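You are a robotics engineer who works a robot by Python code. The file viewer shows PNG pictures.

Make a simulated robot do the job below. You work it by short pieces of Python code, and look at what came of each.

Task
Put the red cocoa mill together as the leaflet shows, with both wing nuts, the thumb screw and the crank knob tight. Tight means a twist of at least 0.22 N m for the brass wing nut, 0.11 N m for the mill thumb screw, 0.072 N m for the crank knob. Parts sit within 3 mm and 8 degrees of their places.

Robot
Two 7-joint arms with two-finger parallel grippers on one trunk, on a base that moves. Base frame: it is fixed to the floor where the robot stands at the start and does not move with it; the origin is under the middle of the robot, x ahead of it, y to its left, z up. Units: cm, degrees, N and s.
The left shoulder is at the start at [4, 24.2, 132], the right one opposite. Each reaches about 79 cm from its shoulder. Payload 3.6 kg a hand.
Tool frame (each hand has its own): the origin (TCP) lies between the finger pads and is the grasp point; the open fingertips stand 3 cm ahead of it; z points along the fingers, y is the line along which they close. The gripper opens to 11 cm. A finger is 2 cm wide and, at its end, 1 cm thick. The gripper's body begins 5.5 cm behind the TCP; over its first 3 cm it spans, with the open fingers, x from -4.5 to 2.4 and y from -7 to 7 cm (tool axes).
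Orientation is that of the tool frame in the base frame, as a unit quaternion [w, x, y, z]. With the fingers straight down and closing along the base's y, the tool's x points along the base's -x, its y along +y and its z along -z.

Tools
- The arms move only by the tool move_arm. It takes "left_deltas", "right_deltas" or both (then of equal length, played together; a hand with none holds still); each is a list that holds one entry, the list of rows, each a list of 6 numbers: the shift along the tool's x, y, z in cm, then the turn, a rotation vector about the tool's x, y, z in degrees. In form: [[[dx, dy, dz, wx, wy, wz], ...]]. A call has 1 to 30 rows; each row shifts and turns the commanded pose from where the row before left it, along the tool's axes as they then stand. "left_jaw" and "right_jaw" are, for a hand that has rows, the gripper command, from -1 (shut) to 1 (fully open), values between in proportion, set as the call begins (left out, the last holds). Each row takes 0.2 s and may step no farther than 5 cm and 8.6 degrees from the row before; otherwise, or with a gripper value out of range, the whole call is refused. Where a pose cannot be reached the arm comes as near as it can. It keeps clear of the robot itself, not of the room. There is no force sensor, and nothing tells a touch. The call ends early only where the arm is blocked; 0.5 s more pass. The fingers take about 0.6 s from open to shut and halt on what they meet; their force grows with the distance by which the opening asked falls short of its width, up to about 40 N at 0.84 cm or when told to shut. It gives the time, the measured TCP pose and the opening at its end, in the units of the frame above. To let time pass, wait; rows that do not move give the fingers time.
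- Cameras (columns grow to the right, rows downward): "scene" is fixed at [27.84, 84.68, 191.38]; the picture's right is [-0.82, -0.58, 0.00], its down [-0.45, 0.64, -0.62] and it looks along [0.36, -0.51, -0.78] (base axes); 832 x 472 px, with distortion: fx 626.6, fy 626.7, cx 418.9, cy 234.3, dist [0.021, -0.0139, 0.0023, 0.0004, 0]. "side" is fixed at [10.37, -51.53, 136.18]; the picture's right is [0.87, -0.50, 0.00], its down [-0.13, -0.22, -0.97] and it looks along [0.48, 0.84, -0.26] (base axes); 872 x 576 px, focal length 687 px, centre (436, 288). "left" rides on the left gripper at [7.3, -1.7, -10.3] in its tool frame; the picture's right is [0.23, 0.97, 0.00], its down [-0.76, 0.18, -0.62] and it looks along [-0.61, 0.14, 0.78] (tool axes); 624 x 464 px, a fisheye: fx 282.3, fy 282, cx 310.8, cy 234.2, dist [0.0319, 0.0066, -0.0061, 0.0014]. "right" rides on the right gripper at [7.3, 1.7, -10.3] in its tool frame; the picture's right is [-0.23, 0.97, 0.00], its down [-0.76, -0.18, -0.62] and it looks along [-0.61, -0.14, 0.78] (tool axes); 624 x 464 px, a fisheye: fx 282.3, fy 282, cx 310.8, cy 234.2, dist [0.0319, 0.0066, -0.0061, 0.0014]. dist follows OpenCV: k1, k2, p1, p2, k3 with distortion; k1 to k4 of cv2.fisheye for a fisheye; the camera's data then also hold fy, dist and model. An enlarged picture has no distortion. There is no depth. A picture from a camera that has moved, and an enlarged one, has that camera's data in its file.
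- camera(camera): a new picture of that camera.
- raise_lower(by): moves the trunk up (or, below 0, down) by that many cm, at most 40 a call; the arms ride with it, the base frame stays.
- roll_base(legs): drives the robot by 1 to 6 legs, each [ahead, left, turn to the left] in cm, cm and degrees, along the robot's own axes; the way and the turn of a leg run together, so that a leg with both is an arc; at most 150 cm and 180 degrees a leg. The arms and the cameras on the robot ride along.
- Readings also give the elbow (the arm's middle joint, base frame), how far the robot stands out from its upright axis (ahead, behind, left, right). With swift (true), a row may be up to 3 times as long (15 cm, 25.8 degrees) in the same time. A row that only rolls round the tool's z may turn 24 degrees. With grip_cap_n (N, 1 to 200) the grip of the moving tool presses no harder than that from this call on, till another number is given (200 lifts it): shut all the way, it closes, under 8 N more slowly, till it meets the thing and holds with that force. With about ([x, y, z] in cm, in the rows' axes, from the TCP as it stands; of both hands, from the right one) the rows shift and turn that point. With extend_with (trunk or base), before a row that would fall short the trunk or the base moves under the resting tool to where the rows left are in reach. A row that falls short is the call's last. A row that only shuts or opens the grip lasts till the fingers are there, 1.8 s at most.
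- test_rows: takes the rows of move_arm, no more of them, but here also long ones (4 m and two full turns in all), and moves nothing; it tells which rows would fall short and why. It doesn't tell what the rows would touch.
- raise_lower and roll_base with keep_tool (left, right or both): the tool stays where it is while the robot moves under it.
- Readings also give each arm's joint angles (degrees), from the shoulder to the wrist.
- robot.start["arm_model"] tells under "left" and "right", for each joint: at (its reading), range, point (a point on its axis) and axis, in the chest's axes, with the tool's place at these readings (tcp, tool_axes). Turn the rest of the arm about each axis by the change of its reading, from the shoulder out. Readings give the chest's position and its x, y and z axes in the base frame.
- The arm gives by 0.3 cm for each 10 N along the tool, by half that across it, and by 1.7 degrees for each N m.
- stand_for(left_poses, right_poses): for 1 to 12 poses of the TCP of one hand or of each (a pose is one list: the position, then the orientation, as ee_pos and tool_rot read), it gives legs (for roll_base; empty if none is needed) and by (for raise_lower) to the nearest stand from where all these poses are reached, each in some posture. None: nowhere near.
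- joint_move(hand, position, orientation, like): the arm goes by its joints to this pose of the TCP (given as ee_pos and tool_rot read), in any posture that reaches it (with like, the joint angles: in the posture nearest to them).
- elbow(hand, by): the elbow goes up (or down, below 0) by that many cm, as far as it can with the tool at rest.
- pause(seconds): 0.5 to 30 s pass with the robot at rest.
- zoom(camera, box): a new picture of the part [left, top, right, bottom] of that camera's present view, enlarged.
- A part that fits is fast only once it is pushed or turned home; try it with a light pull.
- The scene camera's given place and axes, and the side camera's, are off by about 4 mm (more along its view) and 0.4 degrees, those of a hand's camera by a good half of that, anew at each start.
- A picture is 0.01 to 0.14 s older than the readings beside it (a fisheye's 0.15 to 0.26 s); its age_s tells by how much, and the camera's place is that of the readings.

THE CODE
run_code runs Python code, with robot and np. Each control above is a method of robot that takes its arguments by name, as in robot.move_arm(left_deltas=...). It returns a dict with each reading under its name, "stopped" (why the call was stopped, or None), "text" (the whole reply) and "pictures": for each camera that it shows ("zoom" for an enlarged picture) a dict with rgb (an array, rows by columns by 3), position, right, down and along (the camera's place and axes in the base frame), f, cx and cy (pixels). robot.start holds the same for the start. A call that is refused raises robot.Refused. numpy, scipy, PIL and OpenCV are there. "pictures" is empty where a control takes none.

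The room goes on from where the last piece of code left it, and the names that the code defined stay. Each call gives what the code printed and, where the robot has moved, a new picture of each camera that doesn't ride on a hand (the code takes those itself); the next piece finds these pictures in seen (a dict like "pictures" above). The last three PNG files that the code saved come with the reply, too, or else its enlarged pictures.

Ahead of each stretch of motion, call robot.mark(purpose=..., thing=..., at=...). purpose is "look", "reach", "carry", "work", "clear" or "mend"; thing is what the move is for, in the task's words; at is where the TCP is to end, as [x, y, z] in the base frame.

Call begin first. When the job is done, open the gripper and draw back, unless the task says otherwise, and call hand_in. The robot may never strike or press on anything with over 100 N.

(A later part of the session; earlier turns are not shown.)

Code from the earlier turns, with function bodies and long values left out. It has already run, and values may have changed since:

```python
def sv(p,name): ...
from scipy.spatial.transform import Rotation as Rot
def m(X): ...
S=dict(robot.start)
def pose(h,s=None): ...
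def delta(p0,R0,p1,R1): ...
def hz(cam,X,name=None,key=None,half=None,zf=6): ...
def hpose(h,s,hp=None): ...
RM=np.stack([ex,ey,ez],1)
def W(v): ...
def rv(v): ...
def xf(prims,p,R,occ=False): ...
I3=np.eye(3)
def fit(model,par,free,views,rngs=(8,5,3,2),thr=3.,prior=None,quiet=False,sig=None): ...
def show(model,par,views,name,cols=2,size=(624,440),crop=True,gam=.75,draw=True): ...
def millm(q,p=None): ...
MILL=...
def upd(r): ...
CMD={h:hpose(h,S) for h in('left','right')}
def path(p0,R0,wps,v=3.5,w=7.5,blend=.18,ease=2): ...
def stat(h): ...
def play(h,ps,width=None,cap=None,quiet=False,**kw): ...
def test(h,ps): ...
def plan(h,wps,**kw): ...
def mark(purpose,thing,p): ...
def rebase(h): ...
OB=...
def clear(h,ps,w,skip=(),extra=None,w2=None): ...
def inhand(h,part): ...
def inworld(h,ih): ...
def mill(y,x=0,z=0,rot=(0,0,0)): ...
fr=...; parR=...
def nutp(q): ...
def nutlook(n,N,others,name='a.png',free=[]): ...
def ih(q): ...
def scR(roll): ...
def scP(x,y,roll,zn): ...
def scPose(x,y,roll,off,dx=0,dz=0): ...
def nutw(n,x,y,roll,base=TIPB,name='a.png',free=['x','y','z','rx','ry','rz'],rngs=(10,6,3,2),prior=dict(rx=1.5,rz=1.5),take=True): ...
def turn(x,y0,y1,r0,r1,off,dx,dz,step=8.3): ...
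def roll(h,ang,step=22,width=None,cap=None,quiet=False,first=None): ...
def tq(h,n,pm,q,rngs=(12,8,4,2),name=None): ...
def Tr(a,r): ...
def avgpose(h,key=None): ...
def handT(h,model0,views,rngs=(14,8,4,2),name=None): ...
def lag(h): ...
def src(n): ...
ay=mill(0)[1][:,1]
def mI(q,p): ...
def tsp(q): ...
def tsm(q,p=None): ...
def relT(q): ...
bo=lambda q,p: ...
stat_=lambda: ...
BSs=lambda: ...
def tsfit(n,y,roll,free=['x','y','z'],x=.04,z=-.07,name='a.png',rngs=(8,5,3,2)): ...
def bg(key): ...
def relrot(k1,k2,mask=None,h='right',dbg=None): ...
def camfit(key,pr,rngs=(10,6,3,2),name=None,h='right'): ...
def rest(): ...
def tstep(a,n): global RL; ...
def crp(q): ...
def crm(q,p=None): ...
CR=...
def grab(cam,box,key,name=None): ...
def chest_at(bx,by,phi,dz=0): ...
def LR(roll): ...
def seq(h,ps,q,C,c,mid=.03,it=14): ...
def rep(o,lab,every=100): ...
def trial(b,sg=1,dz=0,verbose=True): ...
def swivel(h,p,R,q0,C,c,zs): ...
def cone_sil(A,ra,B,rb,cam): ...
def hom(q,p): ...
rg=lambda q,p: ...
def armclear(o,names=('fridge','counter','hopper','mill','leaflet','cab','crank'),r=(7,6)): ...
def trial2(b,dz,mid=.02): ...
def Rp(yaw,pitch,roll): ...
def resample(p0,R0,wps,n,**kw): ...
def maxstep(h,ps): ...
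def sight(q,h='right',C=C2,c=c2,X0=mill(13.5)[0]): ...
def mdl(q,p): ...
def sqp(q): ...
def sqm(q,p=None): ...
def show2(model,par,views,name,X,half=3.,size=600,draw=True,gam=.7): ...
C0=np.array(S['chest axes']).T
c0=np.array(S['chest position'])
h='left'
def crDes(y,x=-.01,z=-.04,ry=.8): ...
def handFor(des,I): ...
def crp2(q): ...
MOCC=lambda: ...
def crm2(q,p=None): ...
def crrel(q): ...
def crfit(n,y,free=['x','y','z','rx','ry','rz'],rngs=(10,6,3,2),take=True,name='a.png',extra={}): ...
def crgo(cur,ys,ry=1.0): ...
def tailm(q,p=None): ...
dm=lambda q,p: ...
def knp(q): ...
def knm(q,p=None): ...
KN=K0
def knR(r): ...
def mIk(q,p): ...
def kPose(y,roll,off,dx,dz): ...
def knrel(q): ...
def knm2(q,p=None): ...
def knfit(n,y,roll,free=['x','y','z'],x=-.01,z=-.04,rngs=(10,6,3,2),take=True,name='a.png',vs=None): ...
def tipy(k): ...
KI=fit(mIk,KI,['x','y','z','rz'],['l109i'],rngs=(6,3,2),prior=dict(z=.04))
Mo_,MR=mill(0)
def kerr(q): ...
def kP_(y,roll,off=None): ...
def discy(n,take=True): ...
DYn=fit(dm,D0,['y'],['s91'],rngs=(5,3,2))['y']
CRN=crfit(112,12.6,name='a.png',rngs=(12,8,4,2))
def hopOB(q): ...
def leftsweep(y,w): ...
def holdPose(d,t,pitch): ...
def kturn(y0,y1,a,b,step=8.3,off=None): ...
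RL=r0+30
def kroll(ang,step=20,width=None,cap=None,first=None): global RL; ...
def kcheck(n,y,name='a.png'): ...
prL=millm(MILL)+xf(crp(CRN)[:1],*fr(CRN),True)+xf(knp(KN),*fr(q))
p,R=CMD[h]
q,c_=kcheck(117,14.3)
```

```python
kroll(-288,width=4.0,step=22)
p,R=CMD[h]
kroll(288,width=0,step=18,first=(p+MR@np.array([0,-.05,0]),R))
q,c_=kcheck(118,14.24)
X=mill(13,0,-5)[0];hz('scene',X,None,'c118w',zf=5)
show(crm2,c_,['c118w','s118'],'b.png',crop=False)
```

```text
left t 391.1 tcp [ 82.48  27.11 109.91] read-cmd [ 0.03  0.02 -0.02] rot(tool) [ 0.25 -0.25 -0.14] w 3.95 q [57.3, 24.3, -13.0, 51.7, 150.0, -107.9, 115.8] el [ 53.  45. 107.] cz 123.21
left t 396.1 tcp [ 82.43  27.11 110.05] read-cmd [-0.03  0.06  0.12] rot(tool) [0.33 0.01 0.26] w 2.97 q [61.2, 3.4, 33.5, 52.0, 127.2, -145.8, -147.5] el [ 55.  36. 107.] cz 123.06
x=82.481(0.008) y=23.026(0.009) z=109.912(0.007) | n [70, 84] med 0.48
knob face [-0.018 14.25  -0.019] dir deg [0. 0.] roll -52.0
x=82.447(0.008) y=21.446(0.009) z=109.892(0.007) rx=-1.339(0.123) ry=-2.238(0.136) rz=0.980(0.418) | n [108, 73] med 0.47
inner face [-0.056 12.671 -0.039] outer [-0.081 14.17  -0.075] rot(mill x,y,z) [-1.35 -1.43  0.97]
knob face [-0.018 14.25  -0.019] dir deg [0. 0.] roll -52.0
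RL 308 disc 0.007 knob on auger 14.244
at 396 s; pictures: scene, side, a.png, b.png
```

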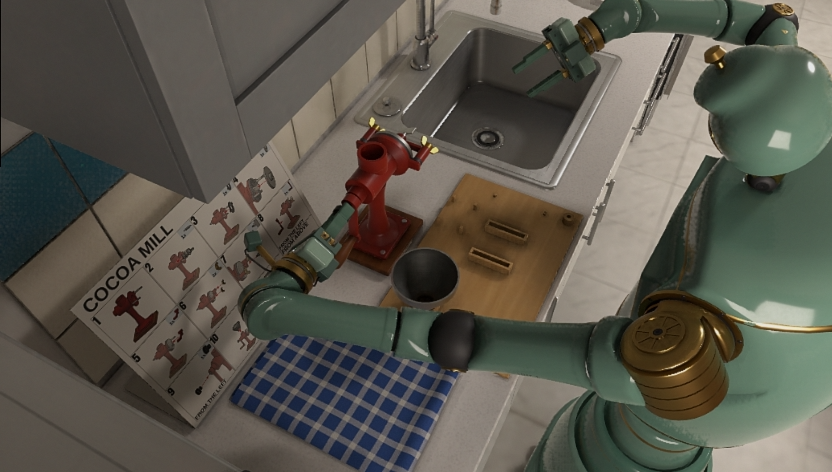

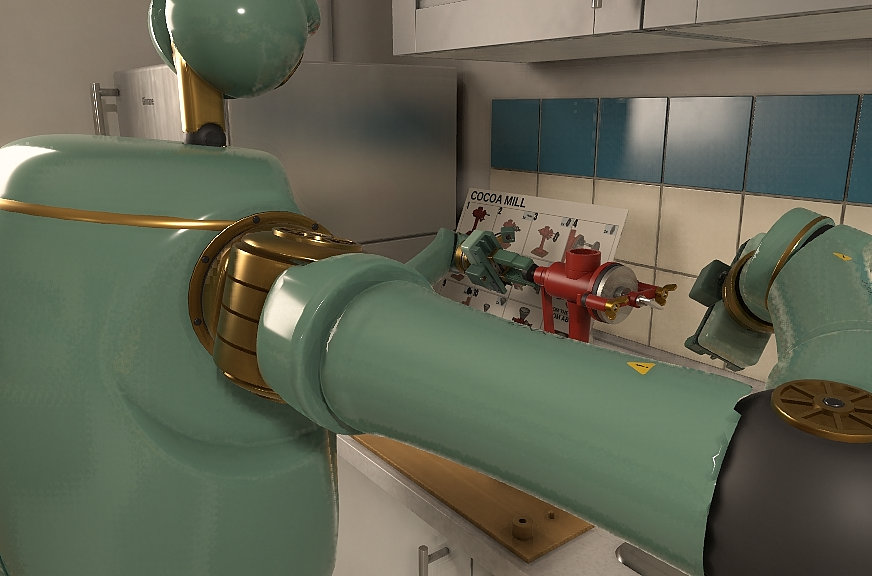

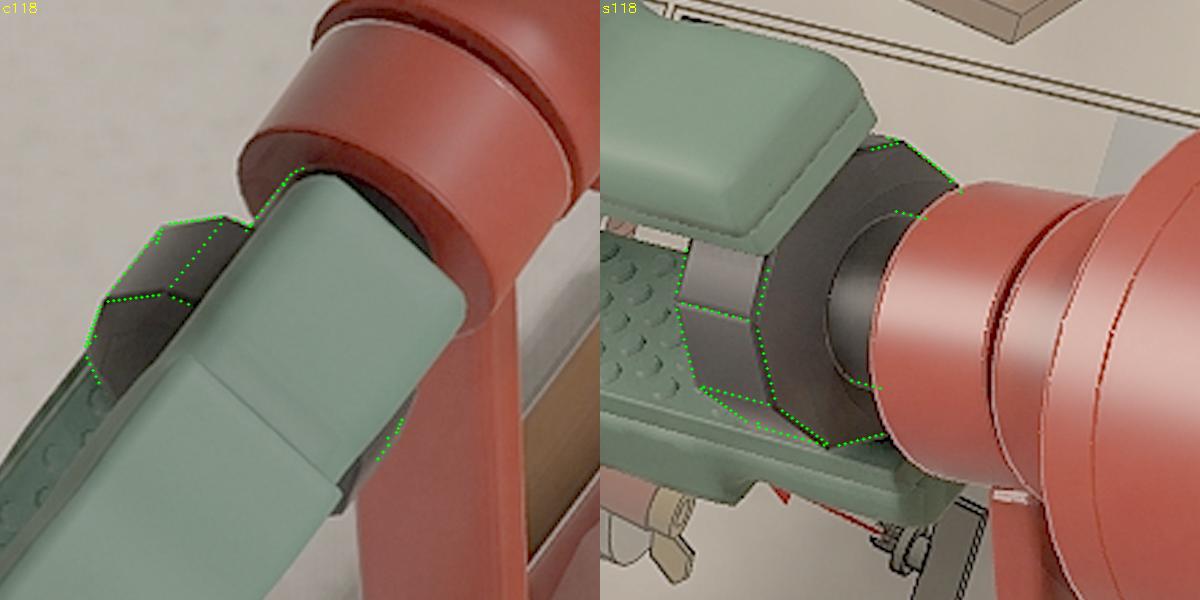

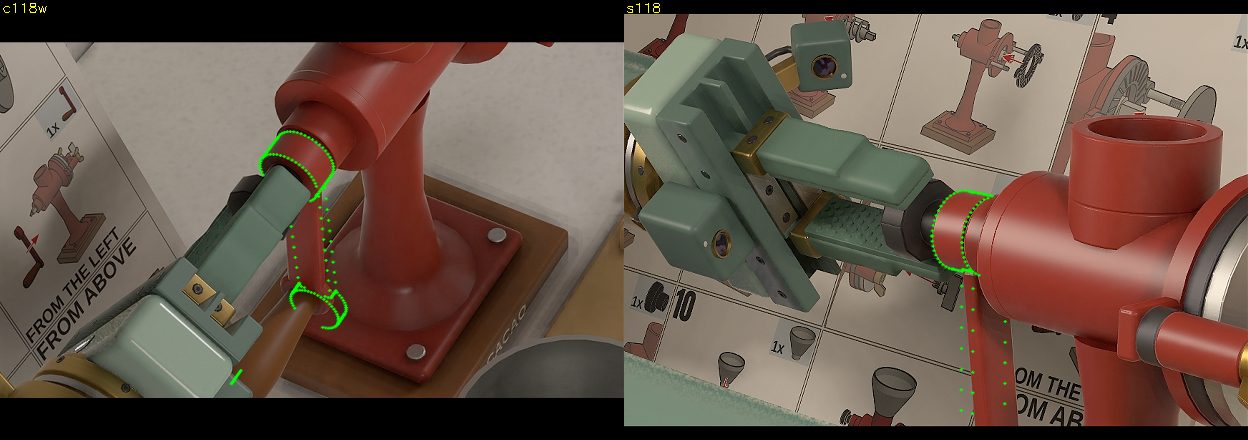

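```python
def crfit2(vs,y=12.65,rys=(-3,-6,-9),rx=-1.,name='b.png'):
    out=[]
    for ry in rys:
        d=crDes(y,ry=ry);d=(d[0],MR@rv([rx,0,0])@MR.T@d[1]);q=parR(dict(CR),*d,RM.T@d[1])
        q=fit(crm2,q,['x','y','z','rx','ry','rz'],vs,rngs=(10,6,3,2),prior=dict(rx=1,ry=2,rz=1));crrel(q);out.append(q)
    return out
o_=crfit2(['c118w','c118','s118'])
show(crm2,o_[1],['c118w','s118'],'b.png',crop=True)
```

```text
x=82.445(0.007) y=21.442(0.007) z=109.897(0.007) rx=-0.637(0.099) ry=0.474(0.062) rz=0.547(0.351) | n [134, 122, 75] med 0.55
inner face [-0.058 12.667 -0.034] outer [-0.073 14.166 -0.077] rot(mill x,y,z) [-1.62 -2.53  0.59]
x=82.446(0.006) y=21.442(0.006) z=109.912(0.006) rx=-1.684(0.066) ry=0.304(0.039) rz=0.403(0.207) | n [184, 181, 87] med 0.48
inner face [-0.057 12.667 -0.019] outer [-0.068 14.165 -0.089] rot(mill x,y,z) [-2.66 -5.69  0.54]
x=82.452(0.007) y=21.452(0.008) z=109.889(0.007) rx=-0.036(0.106) ry=-0.185(0.053) rz=1.074(0.278) | n [145, 142, 78] med 0.60
inner face [-0.051 12.677 -0.042] outer [-0.079 14.177 -0.07 ] rot(mill x,y,z) [-0.95 -9.19  1.15]
at 396 s; pictures: b.png
```

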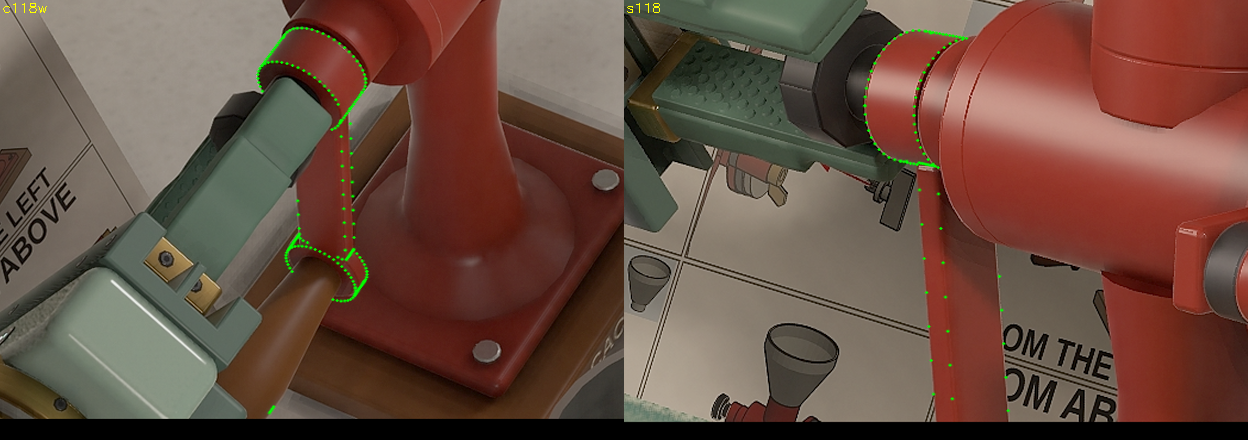

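```python
kroll(-288,width=4.0,step=22)
X=mill(13,0,-5)[0];hz('scene',X,None,'c119w',zf=6);hz('side',mill(14)[0],None,'s119',zf=6)
o_=crfit2(['c119w','s119'],rys=(-2,-4,-6),rx=-2.5);CRN=o_[2]
show(crm2,CRN,['c119w','s119'],'b.png',crop=True)
```

```text
left t 400.3 tcp [ 82.43  27.15 110.09] read-cmd [-0.02  0.1   0.16] rot(tool) [ 0.27 -0.13 -0.03] w 4.01 q [57.5, 24.2, -13.2, 51.5, 150.1, -107.9, 115.8] el [ 54.  46. 107.] cz 123.17
x=82.455(0.007) y=21.431(0.008) z=109.926(0.007) rx=0.104(0.131) ry=-2.682(0.156) rz=0.759(0.351) | n [113, 85] med 0.49
inner face [-0.048 12.656 -0.005] outer [-0.065 14.154 -0.068] rot(mill x,y,z) [-2.39 -4.7   0.74]
x=82.450(0.007) y=21.439(0.008) z=109.931(0.006) rx=-0.029(0.091) ry=-1.399(0.061) rz=0.600(0.344) | n [159, 90] med 0.53
inner face [-0.053 12.664 -0.   ] outer [-0.067 14.162 -0.067] rot(mill x,y,z) [-2.51 -5.41  0.66]
x=82.450(0.007) y=21.440(0.008) z=109.932(0.006) rx=-0.058(0.093) ry=0.595(0.060) rz=0.517(0.340) | n [158, 90] med 0.53
inner face [-0.053 12.665  0.001] outer [-0.068 14.164 -0.066] rot(mill x,y,z) [-2.53 -5.42  0.66]
at 400 s; pictures: scene, side, b.png
```

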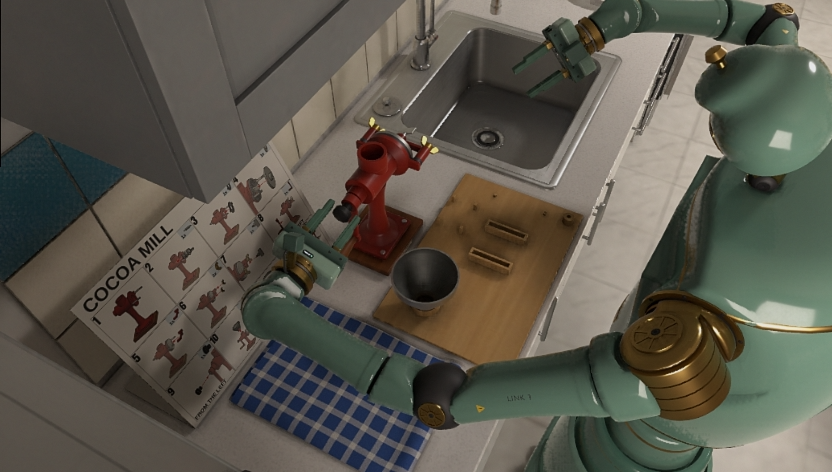

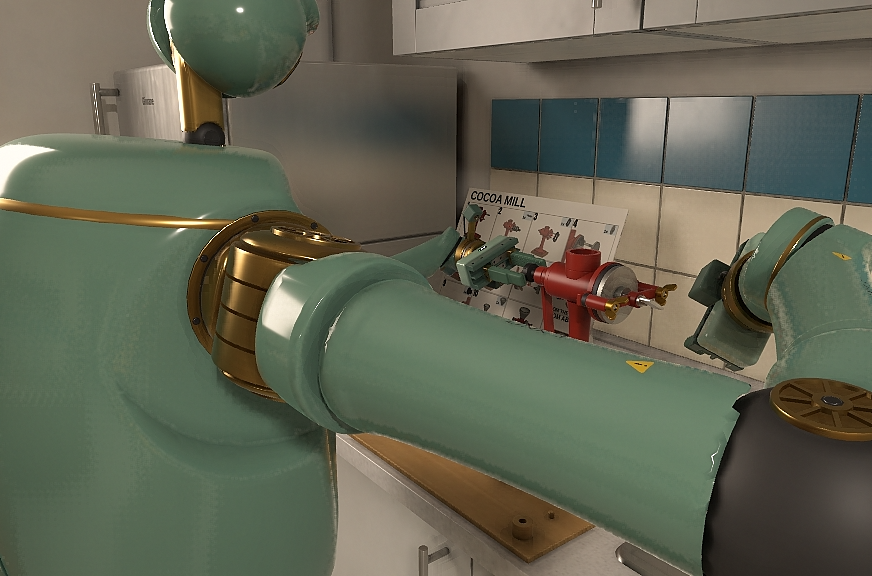

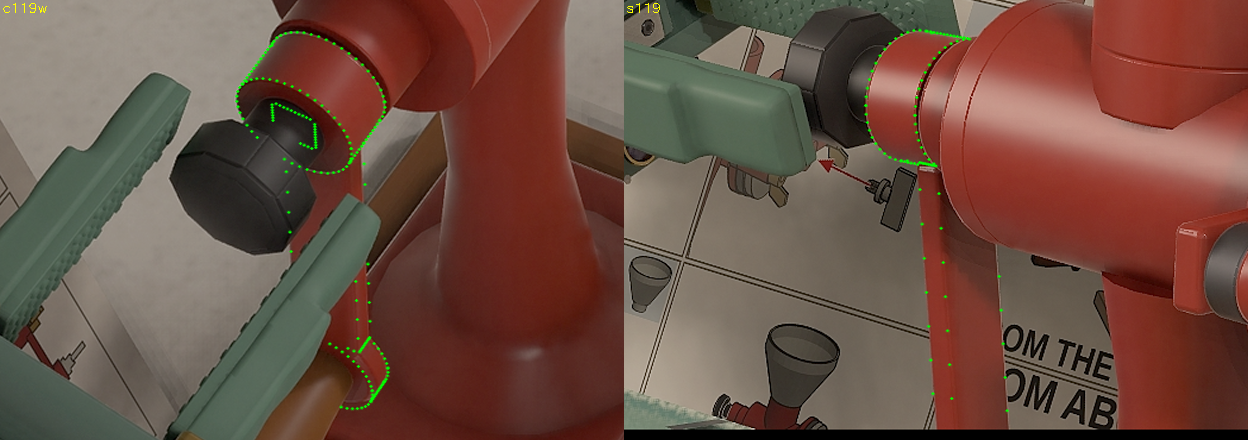

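```python
cP,cR=fr(CRN);OB['crank']=crm(CRN);OB['left']=leftsweep(14.2,4.0)
def swing(hp,ang,dy=0):
    D=MR@rv([0,ang,0])@MR.T;c=mill(13,-.02,-.04)[0];return c+D@(hp[0]-c)+dy*ay,D@hp[1]
sv_=CMD['right']
for d,t,pi_ in[(8.1,2.2,26),(8.1,2.2,29),(8.1,2.4,28)]:
    hp=holdPose(d,t,pi_);CMD['right']=hp;print(d,t,pi_,m(hp[0]).round(1),end=' ');clear('right',[hp],2.4,skip=('sock',))
    h2=swing(hp,7.5,.3);CMD['right']=h2;print('    swung',end=' ');clear('right',[h2],.65,skip=('sock','crank'))
CMD['right']=sv_
HG=holdPose(8.1,2.3,28.5);hg,hR=HG
avgpose('right');rebase('right')
preH=hg-4.6*hR[:,2]+[0,0,.2]
wR=[(W([66,-3,115]),Rp(42,28,75)),(W([69,14,111]),Rp(12,30,20)),(hg-8*hR[:,2]+[0,0,.6],hR),(preH,hR)]
psR=plan('right',wR,v=3,w=7.5);print(len(psR))
clear('right',psR,4.5,skip=('sock',),w2=2.6);test('right',psR+path(preH,hR,[HG],v=1.5)+[swing(HG,7.5,.3)])
o=seq('right',psR+[HG],np.array(S['right_joint angles']),C0,c0,.03);rep(o,'right');armclear(o,('counter','hopper','mill','faucet'))
print(m(S['left_elbow']))
```

```text
8.1 2.2 26 [ 81.2  21.4 102.8] clearance {'mill': (2.15, 0), 'hopper': (0.56, 0), 'crank': (0.82, 0), 'left': (1.89, 0)} of 1
    swung clearance {'mill': (2.92, 0), 'hopper': (1.89, 0), 'left': (1.89, 0)} of 1
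8.1 2.2 29 [ 81.3  21.4 102.9] clearance {'mill': (2.14, 0), 'hopper': (1.1, 0), 'crank': (0.81, 0), 'left': (1.49, 0)} of 1
    swung clearance {'mill': (2.55, 0), 'hopper': (2.43, 0), 'left': (1.49, 0)} of 1
8.1 2.4 28 [ 81.1  21.4 103. ] clearance {'mill': (2.17, 0), 'hopper': (1.02, 0), 'crank': (0.82, 0), 'left': (1.75, 0)} of 1
    swung clearance {'mill': (2.76, 0), 'hopper': (2.36, 0), 'left': (1.74, 0)} of 1
19
clearance {'mill': (2.21, 18), 'hopper': (3.47, 18), 'crank': (1.99, 18), 'left': (2.25, 17)} of 19
26 rows: every row is in reach
right maxerr 1.93 end [ 104.  -23. -127.   61. -152.   67.   90.] el [ 52.  -1. 125.] elymax -1 min [  83.  -23. -127.   61. -164.   40.   80.] max [122.  78. -71. 130. -78.  80. 114.]
    arm clear {'hopper': 4.4}
[ 53.746  45.609 107.15 ]
at 400 s; pictures: scene, side
```

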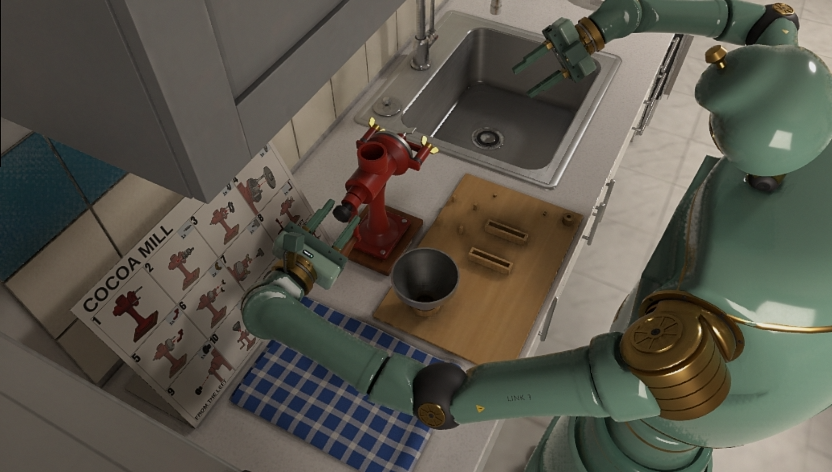

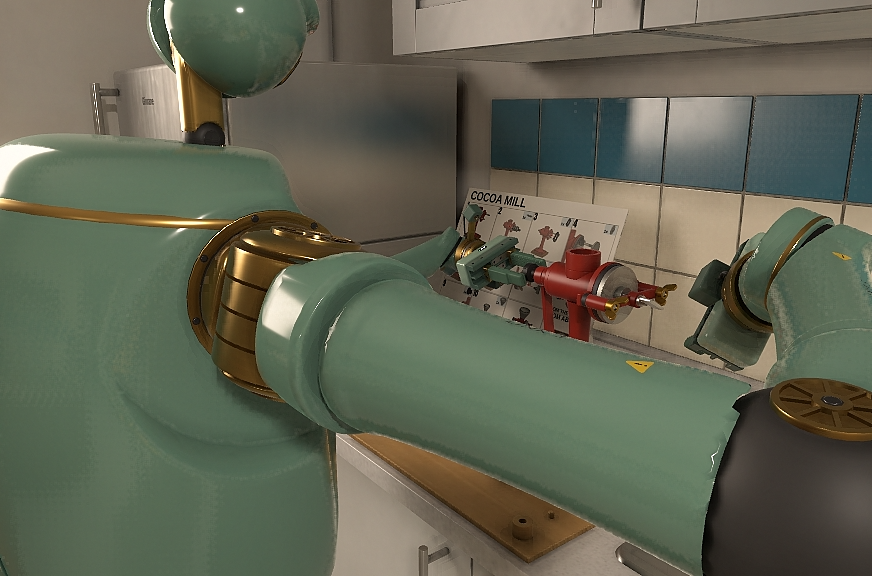

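```python
for a in o[::2]: print(a[0].round(0),round(a[1],2),m(a[2][3]).round(0))
print('hold');swivel('right',*HG,o[-1][0],C0,c0,[-20,0,20,40,60,80])
print('swung');swivel('right',*swing(HG,7.5,.3),o[-1][0],C0,c0,[0,20,40,60])
```

```text
[ 83.  78. -71. 119. -78.  43.  80.] 0.0 [ 29. -43. 122.]
[ 85.  73. -74. 124. -95.  40.  88.] 0.0 [ 31. -43. 121.]
[  88.   66.  -77.  128. -118.   42.   97.] 0.0 [ 35. -41. 121.]
[  90.   56.  -80.  130. -139.   50.  101.] 0.0 [ 40. -39. 121.]
[  95.   42.  -87.  129. -158.   67.  101.] 0.0 [ 46. -34. 122.]
[ 107.   26. -102.  124. -164.   77.  106.] 1.93 [ 50. -27. 128.]
[ 121.    6. -117.  115. -164.   79.  114.] 0.36 [ 52. -16. 135.]
[ 122.   -9. -121.  100. -158.   79.  108.] 0.0 [ 52.  -8. 135.]
[ 117.  -21. -125.   82. -152.   77.   97.] 0.0 [ 51.  -2. 132.]
[ 112.  -21. -126.   75. -152.   74.   95.] 0.0 [ 52.  -2. 129.]
hold
  sw -20 [  70.  -16.  -75.   61. -205.   85.   48.] 0.0 el [ 50.  -4. 111.]
  sw 0 [  81.  -15.  -92.   61. -189.   83.   61.] 0.0 el [ 52.  -5. 115.]
  sw 20 [  94.  -18. -111.   61. -170.   77.   77.] 0.0 el [ 53.  -4. 121.]
  sw 40 [ 105.  -24. -129.   61. -150.   66.   92.] 0.0 el [ 52.  -1. 126.]
  sw 60 [ 114.  -31. -144.   61. -134.   55.  104.] 0.0 el [ 50.   2. 128.]
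  sw 80 [ 119.  -39. -157.   61. -119.   45.  112.] 0.0 el [ 48.   5. 130.]
swung
  sw 0 [  84.  -16.  -91.   60. -179.   85.   57.] 0.0 el [ 53.  -4. 117.]
  sw 20 [  97.  -18. -110.   60. -158.   76.   72.] 0.0 el [ 53.  -3. 122.]
  sw 40 [ 108.  -24. -128.   60. -137.   63.   85.] 0.0 el [ 52.  -1. 127.]
  sw 60 [ 116.  -31. -143.   60. -119.   51.   95.] 0.0 el [ 50.   2. 130.]
at 400 s; pictures: none, as the robot has not moved
```

```python
best=None
for y1,p1,y2,p2 in[(55,40,22,42),(60,45,30,48),(50,45,20,50)]:
    wR=[(W([66,-3,113]),Rp(y1,p1,78)),(W([69,14,110]),Rp(y2,p2,28)),(hg-8*hR[:,2]+[0,0,.6],hR@rv([0,-5,0])),(preH,hR)]
    ps=plan('right',wR,v=3,w=7.5);o=seq('right',ps+[HG],np.array(S['right_joint angles']),C0,c0,.03);rep(o,f'{len(ps)}');clear('right',ps,4.5,skip=('sock',),w2=2.6)
    e=max(a[1] for a in o)
    if best is None or e<best[0]-.05: best=(e,ps)
psR=best[1];print(m(psR[-1][0]),np.degrees(Rot.from_matrix(hR.T@(hR@rv([0,-5,0]))).as_rotvec()),m((hR@rv([0,-5,0]))[:,2]))
```

```text
19 maxerr 0.00 end [ 103.  -22. -124.   61. -155.   69.   88.] el [ 52.  -2. 124.] elymax -2 min [  82.  -22. -124.   61. -157.   44.   72.] max [113.  78. -71. 121. -77.  81.  91.]
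clearance {'mill': (2.21, 18), 'hopper': (3.47, 18), 'crank': (1.99, 18), 'left': (2.31, 18)} of 19
20 maxerr 0.00 end [ 102.  -22. -124.   61. -156.   69.   88.] el [ 52.  -2. 124.] elymax -2 min [  82.  -22. -124.   61. -157.   45.   61.] max [113.  78. -71. 118. -77.  81.  91.]
clearance {'mill': (2.21, 19), 'hopper': (3.47, 19), 'crank': (1.99, 19), 'left': (2.31, 19)} of 20
19 maxerr 0.00 end [ 103.  -22. -125.   61. -155.   69.   88.] el [ 52.  -2. 125.] elymax -2 min [  83.  -22. -125.   61. -156.   45.   79.] max [114.  78. -71. 122. -78.  81.  92.]
clearance {'mill': (2.21, 18), 'hopper': (3.47, 18), 'crank': (1.99, 18), 'left': (2.31, 18)} of 19
[ 77.139  21.403 105.364] [ 0. -5.  0.] [ 0.833  0.002 -0.554]
at 400 s; pictures: none, as the robot has not moved
```

```python
if test('right',psR):
    mark('reach','crank',hg)
    play('right',psR+[psR[-1]],width=2.6)
    A=cP+cR@np.array([7,-.33,0])
    hz('right',A,'a.png','r120',zf=3);hz('scene',A+W([-3,0,2]),'b.png','c120',zf=4.5)
    p=robot.camera(camera='right')['pictures']['right'];sv(p,'c.png')
```

```text
19 rows: every row is in reach
right t 404.7 tcp [ 77.21  21.44 105.47] read-cmd [0.07 0.04 0.11] rot(tool) [ 0.06 -0.04 -0.19] w 2.62 q [107.2, -17.9, -119.4, 75.2, -160.5, 80.5, 87.6] el [ 53.  -3. 127.] cz 123.15
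at 405 s; pictures: scene, side, a.png, b.png, c.png
```

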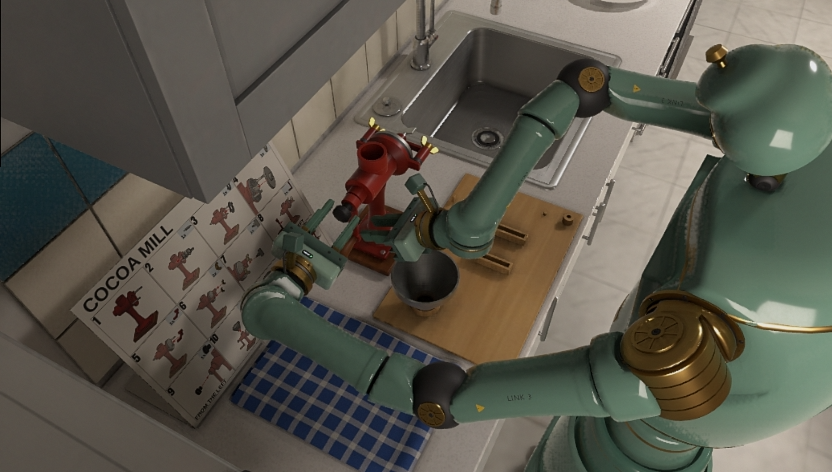

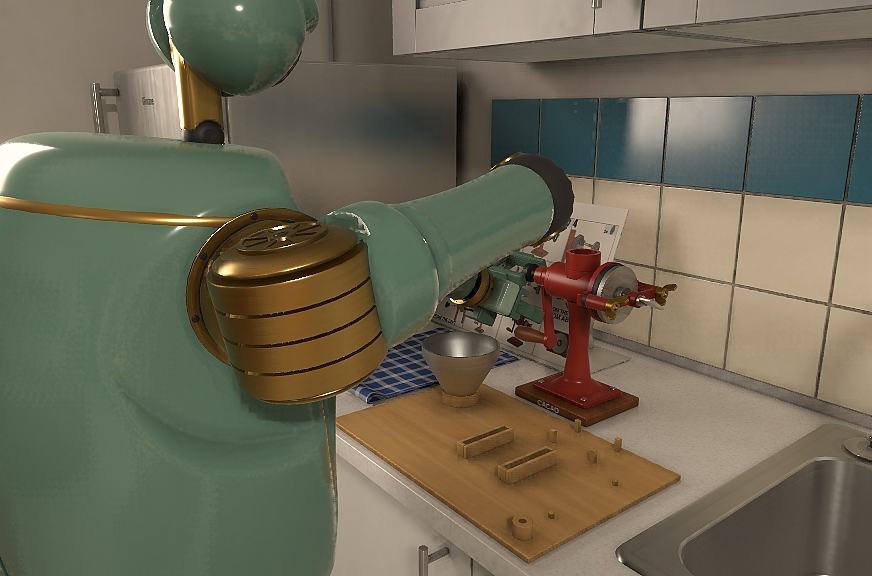

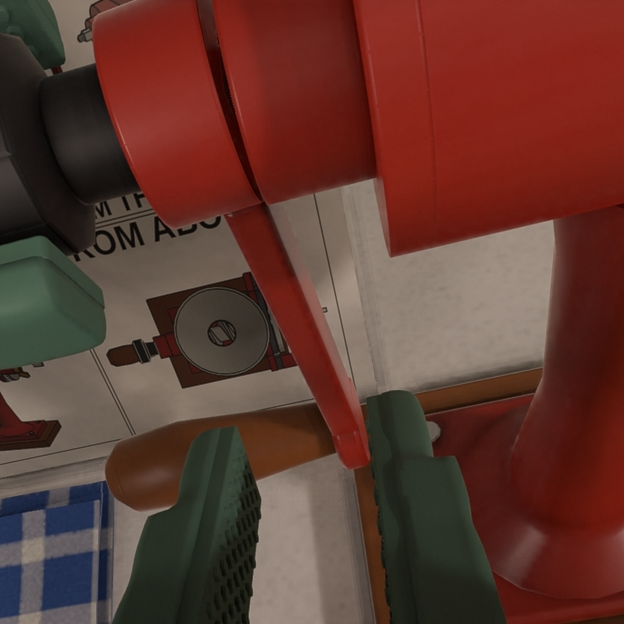

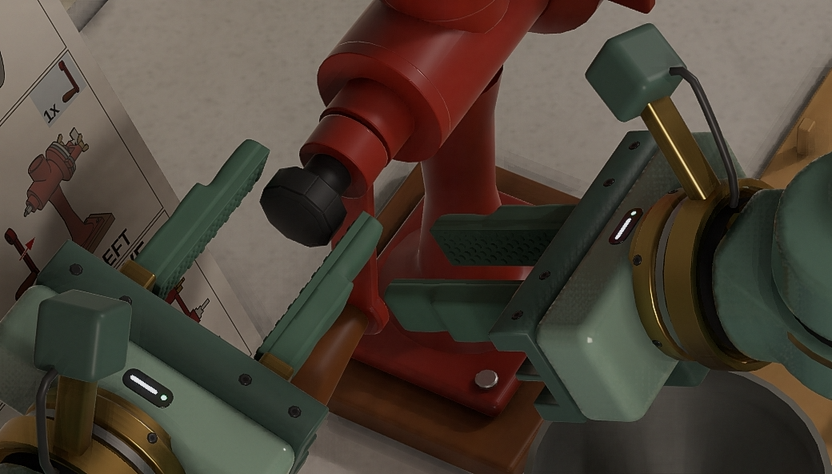

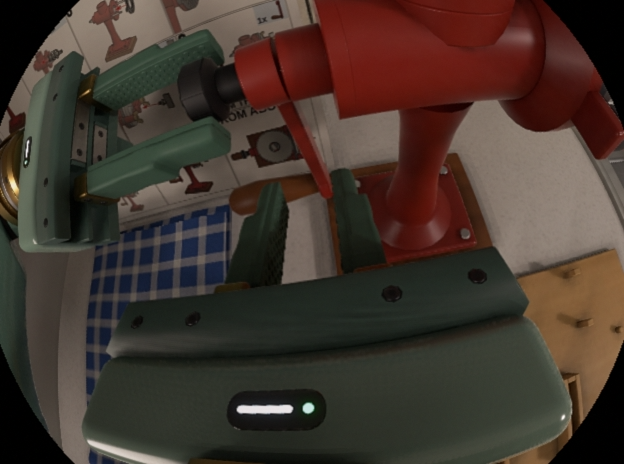

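```python
hz('side',mill(13,0,-5)[0],None,'s120',zf=6)
CRN=fit(crm2,CRN,['x','y','z','rx','ry','rz'],['s120','c119w'],rngs=(5,3,2),prior=dict(rx=1,ry=2,rz=1));crrel(CRN);cP,cR=fr(CRN)
handT('right',millm(MILL)+crm(CRN),['r120'],rngs=(12,8,4,2))
show(lambda a,p:millm(MILL)+crm(CRN),{},['r120','s120'],'a.png',size=(600,600),crop=False)
HG=holdPose(8.0,2.3,28.5);tp,tR=hpose('right',S)
print(tR.T@(cP+cR@np.array([8,-.33,0])-tp))
```

```text
x=82.452(0.006) y=21.446(0.007) z=109.918(0.007) rx=-0.425(0.058) ry=0.584(0.048) rz=0.333(0.126) | n [188, 153] med 0.57
inner face [-0.051 12.671 -0.013] outer [-0.06  14.169 -0.089] rot(mill x,y,z) [-2.9  -5.42  0.5 ]
hx=-0.156(0.014) hy=0.137(0.007) hz=-0.135(0.011) | n [169] med 0.63
right true [ 77.07  21.6  105.33] true-cmd [-0.07  0.19 -0.03] rot(M) [-0.11  0.03  0.15]
[-0.041  0.245  6.996]
at 405 s; pictures: a.png
```

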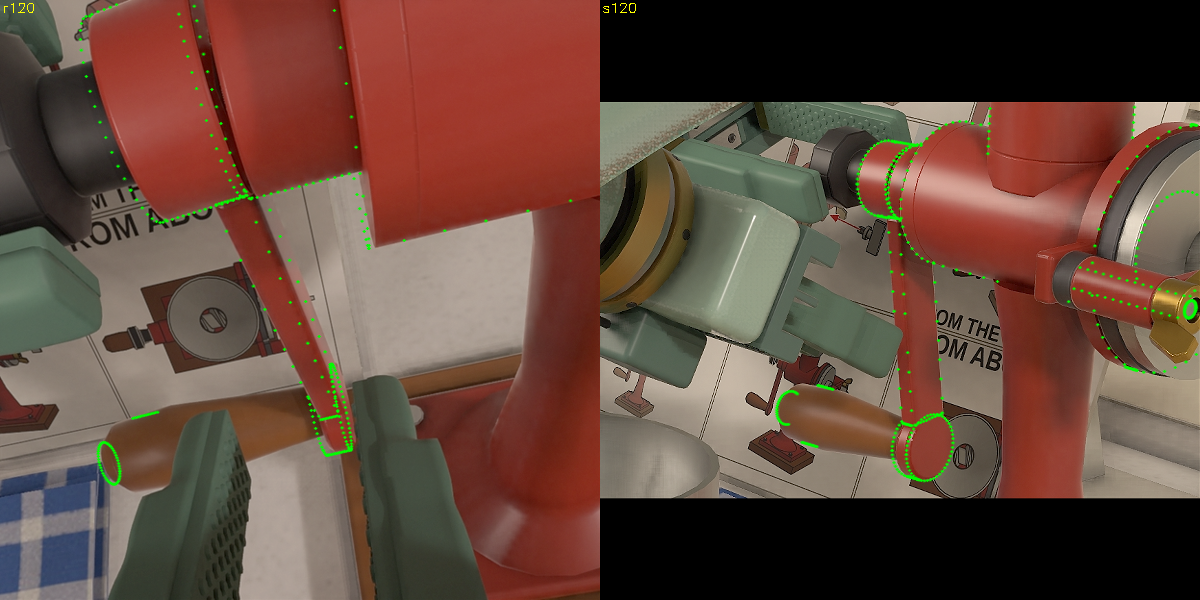

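```python
cp,cRr=CMD['right'];hg2=cp+(HG[0]-tp)
ps=plan('right',[(hg2,hR)],v=1.,ease=2)
OB['left']=leftsweep(14.2,4.0);clear('right',ps,2.6,skip=('sock',))
play('right',ps+[ps[-1]])
A=cP+cR@np.array([5,-.33,0]);hz('right',A,None,'r121',zf=2.6)
avgpose('right','r121')
def mdl(q,p): return xf(millm(MILL)+crm(CRN),-W([q['hx'],q['hy'],q['hz']]),I3)
for hy in(-.1,.1,.3): q=fit(mdl,dict(hx=0.,hy=hy,hz=0.),['hx','hy','hz'],['r121'],rngs=(10,6,3,2),prior=dict(hx=.1,hz=.1))
show(mdl,q,['r121'],'a.png',size=(624,624),crop=False)
hz('scene',A+W([-3,0,0]),'b.png','c121',zf=5);hz('side',A+W([-5,0,0]),'c.png','s121',zf=5)
```

```text
clearance {'mill': (1.81, 6), 'hopper': (1.18, 6), 'crank': (0.74, 6), 'left': (1.52, 6)} of 7
right t 406.4 tcp [ 81.31  21.29 103.11] read-cmd [0.07 0.11 0.03] rot(tool) [-0.09 -0.19 -0.14] w 2.62 q [100.1, -19.5, -119.9, 61.7, -160.1, 72.0, 84.3] el [ 53.  -3. 123.] cz 123.15
hx=-0.220(0.009) hy=-0.014(0.006) hz=0.013(0.006) | n [153] med 0.64
hx=-0.219(0.008) hy=0.067(0.003) hz=0.007(0.005) | n [186] med 0.69
hx=-0.207(0.009) hy=0.125(0.004) hz=0.000(0.006) | n [193] med 0.68
at 406 s; pictures: scene, side, a.png, b.png, c.png
```

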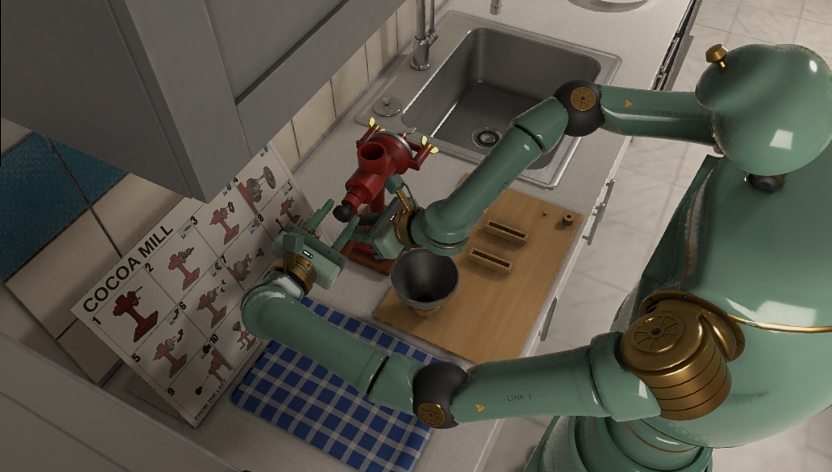

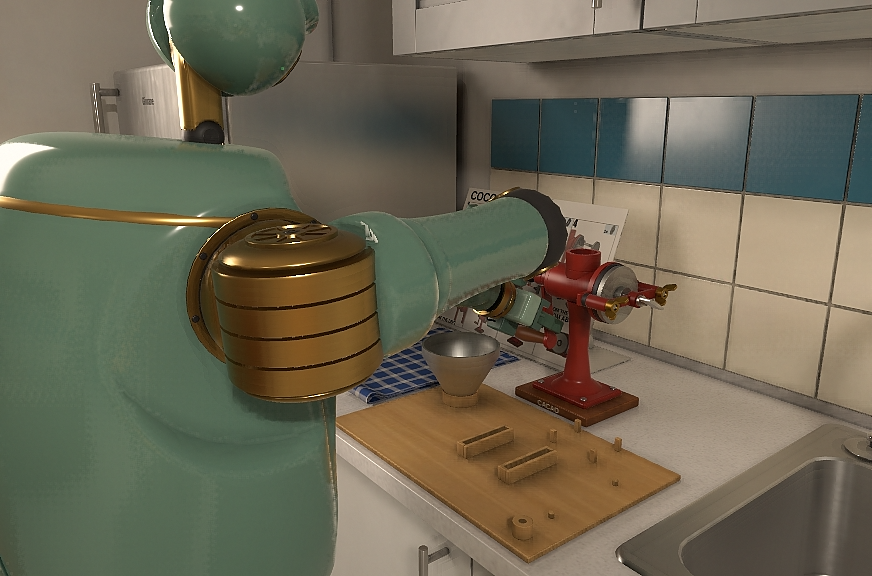

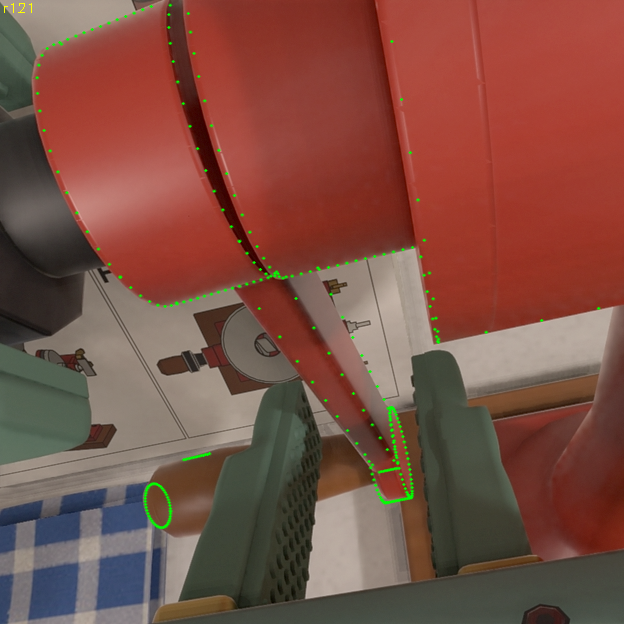

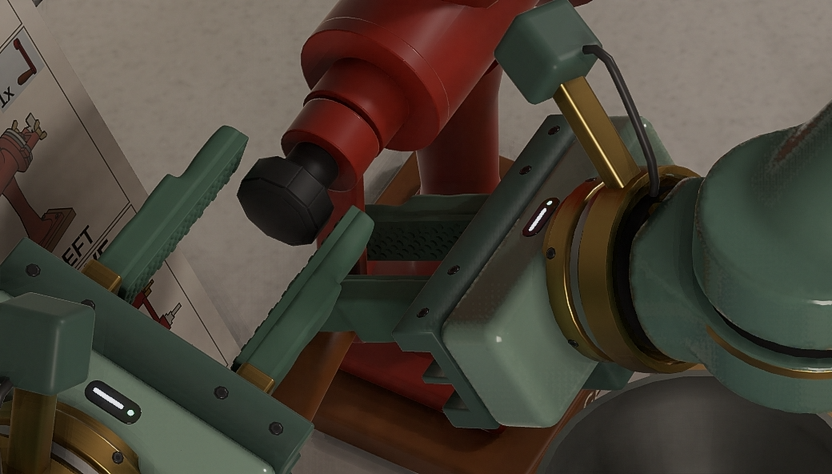

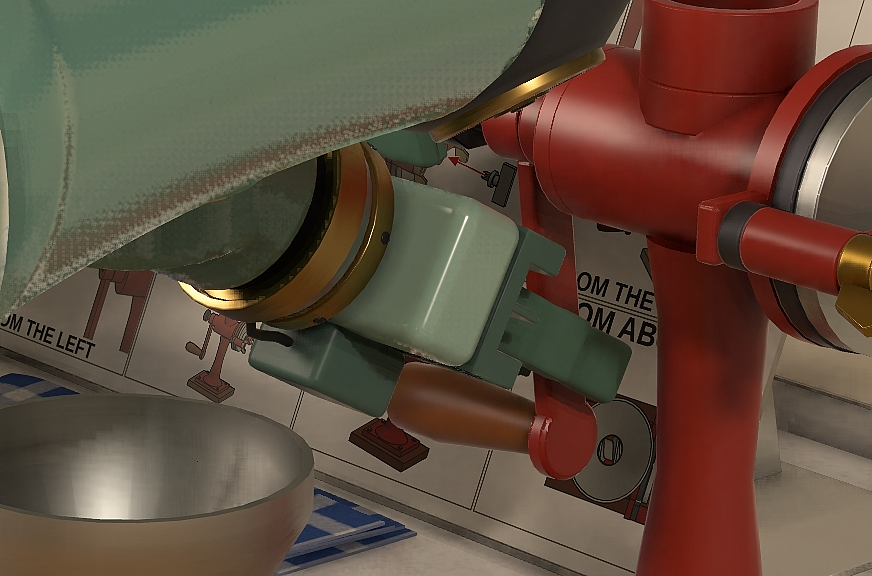

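```python
mark('work','crank',swing(CMD['right'],7,.3)[0])
base_=CMD['right']
psS=[base_]*4+[swing(base_,7*f,.3*f) for f in(.12,.35,.65,.88,1.,1.)]
print(test('right',psS))
play('right',psS,width=0,cap=15)
hz('scene',mill(13,0,-3)[0],'b.png','c122',zf=6);hz('side',mill(13,0,-5)[0],None,'s122',zf=6)
o_=crfit2(['c122','s122'],rys=(0,2),rx=-.6);CRH=o_[1]
show(crm2,CRH,['c122','s122'],'a.png')
hz('left',inworld('left',(np.array([0,0,2.5]),I3))[0],None,'l122i',zf=4.5)
KI2=fit(mIk,dict(KI,x=0.1,y=0.,z=4.1,rz=-6.),['x','y','z','rz'],['l122i'],rngs=(10,6,3,2),prior=dict(z=.04))
show(mIk,KI2,['l122i'],'c.png',size=(500,500),crop=False);print('disc',discy(122)-DYn)
```

```text
10 rows: every row is in reach
True
right t 409.8 tcp [ 80.46  21.59 103.36] read-cmd [0.04 0.12 0.08] rot(tool) [ 0.16 -0.22 -0.01] w 0.77 q [101.1, -18.7, -116.0, 61.6, -152.0, 71.9, 77.2] el [ 53.  -3. 124.] cz 123.15
x=82.535(0.009) y=21.246(0.010) z=109.859(0.010) rx=0.819(0.100) ry=1.428(0.095) rz=1.164(0.180) | n [89, 127] med 0.64
inner face [ 0.031 12.471 -0.072] outer [ 0.001 13.97  -0.066] rot(mill x,y,z) [0.22 1.42 1.17]
x=82.508(0.010) y=21.232(0.012) z=109.891(0.008) rx=0.524(0.082) ry=-0.127(0.079) rz=0.734(0.174) | n [89, 128] med 0.65
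inner face [ 0.005 12.457 -0.04 ] outer [-0.014 13.956 -0.042] rot(mill x,y,z) [-0.09  1.87  0.73]
x=0.074(0.007) y=-0.008(0.002) z=4.269(0.012) rz=-3.287(0.156) | n [172] med 0.40
disc -0.1137650449939871
at 410 s; pictures: scene, side, b.png, a.png, c.png
```

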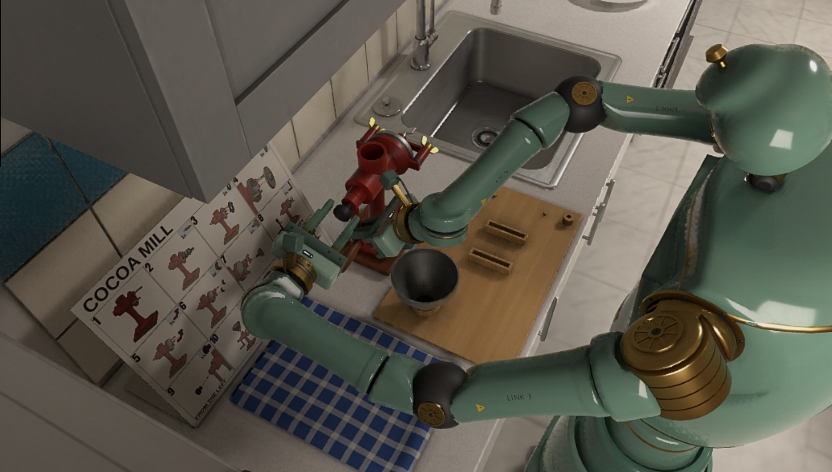

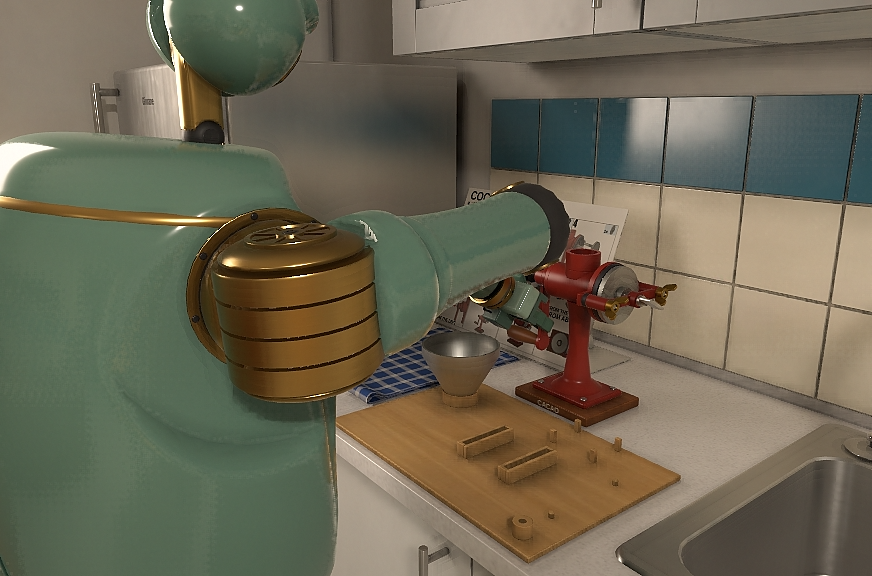

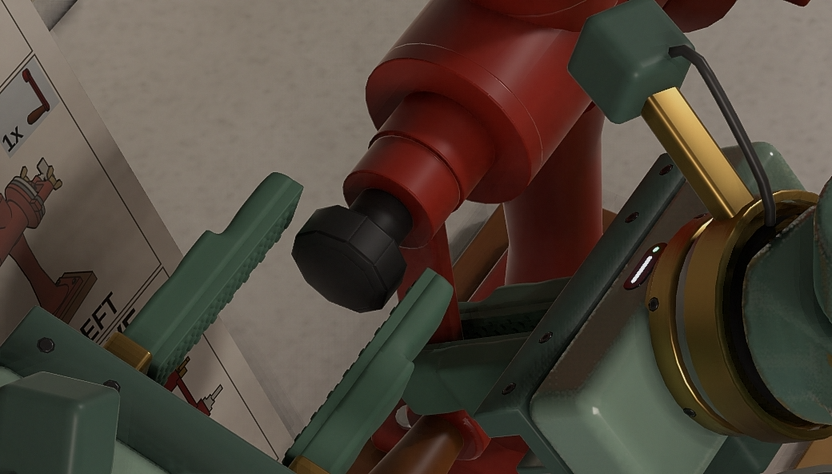

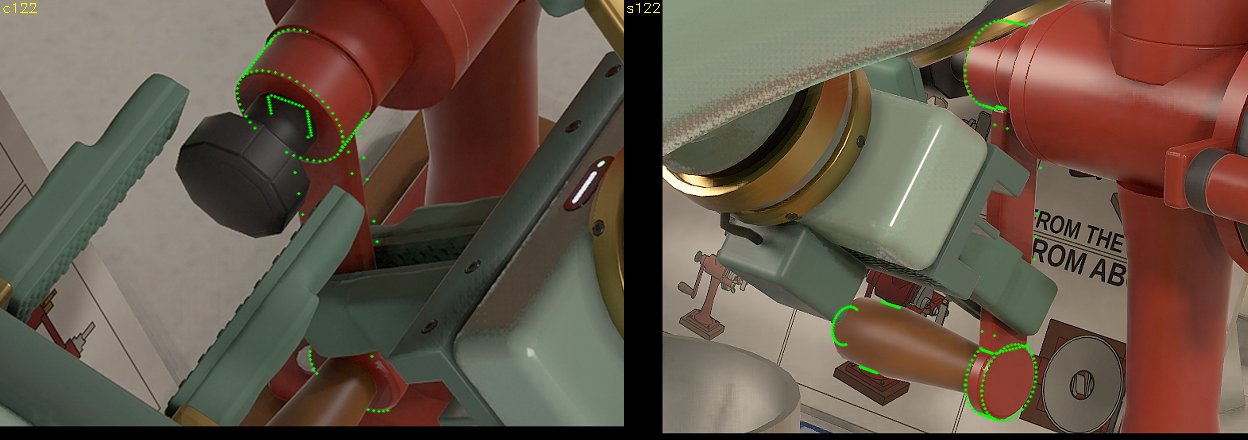

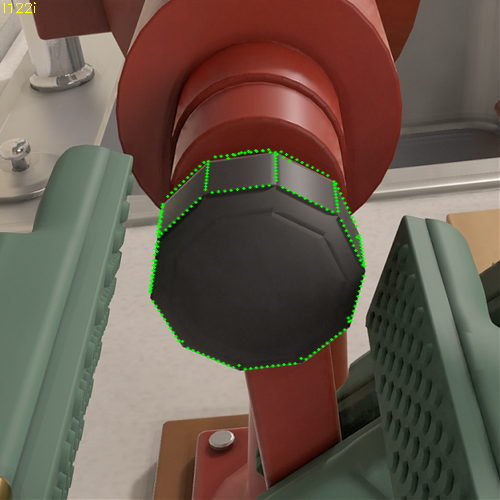

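```python
h='left';p,R=CMD[h]
fp=(p+R@np.array([.03,0,.12]),R@rv([0,0,-3.3]))
ps=[fp]+[(fp[0],fp[1]@rv([0,0,a])) for a in np.linspace(12,300,25)]
if test(h,ps):
    mark('work','crank knob',fp[0])
    rows=[delta(p,R,*fp),[0.]*6,[0.]*6,[0.]*6]
    r=upd(robot.move_arm(left_deltas=[rows],left_jaw=-1,grip_cap_n=10));CMD[h]=fp;RL-=3.3;stat(h)
    kroll(248,step=16)
    def kmeas(n):
        hz(h,inworld(h,(np.array([0,0,2.5]),I3))[0],None,f'l{n}i',zf=4.5)
        k=fit(mIk,dict(KI,x=0.05,y=0.,z=4.15,rz=0.),['x','y','z','rz'],[f'l{n}i'],rngs=(10,6,3,2),prior=dict(z=.04))
        hz(h,mill(9)[0],None,f'l{n}m',zf=2.2)
        p_,R_=camfit(f'l{n}m',millm(MILL)+xf(knp(KN)[1:6],*inworld(h,ih(k)),True),name='b.png',h='left')
        print('RL',RL,'lag cam',np.degrees(Rot.from_matrix(CMD[h][1].T@R_).as_rotvec()).round(2),'read %.2f'%lag(h),'knob in hand %.2f'%k['rz'],'w',S['left_gripper_width'],'right off',m(pose('right')[0]-CMD['right'][0]).round(2))
        hz('right',mill(14)[0],'a.png',f'r{n}',zf=3)
    kmeas(123)
```

```text
26 rows: every row is in reach
left t 410.6 tcp [ 82.45  27.1  110.15] read-cmd [0.01 0.18 0.19] rot(tool) [ 0.31 -0.05  0.06] w 3.1 q [57.4, 24.4, -14.0, 51.5, 150.5, -107.2, 118.2] el [ 54.  45. 107.] cz 123.15
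left t 414.4 tcp [ 82.47  26.97 110.02] read-cmd [0.03 0.05 0.06] rot(tool) [-0.02  0.36  0.46] w 3.08 q [60.6, 4.2, 31.5, 51.7, 127.5, -143.4, -106.2] el [ 55.  37. 107.] cz 123.13
x=0.113(0.007) y=-0.049(0.003) z=4.123(0.013) rz=0.170(0.175) | n [140] med 0.32
hx=-0.037(0.020) hy=0.277(0.051) hz=-0.091(0.019) hrx=-0.208(0.088) hry=2.742(0.241) hrz=-0.025(0.099) | n [180] med 0.31
RL 264.7 lag cam [ 0.15  0.35 -2.28] read 0.46 knob in hand 0.17 w 3.08 right off [0.01 0.14 0.08]
at 414 s; pictures: scene, side, b.png, a.png
```

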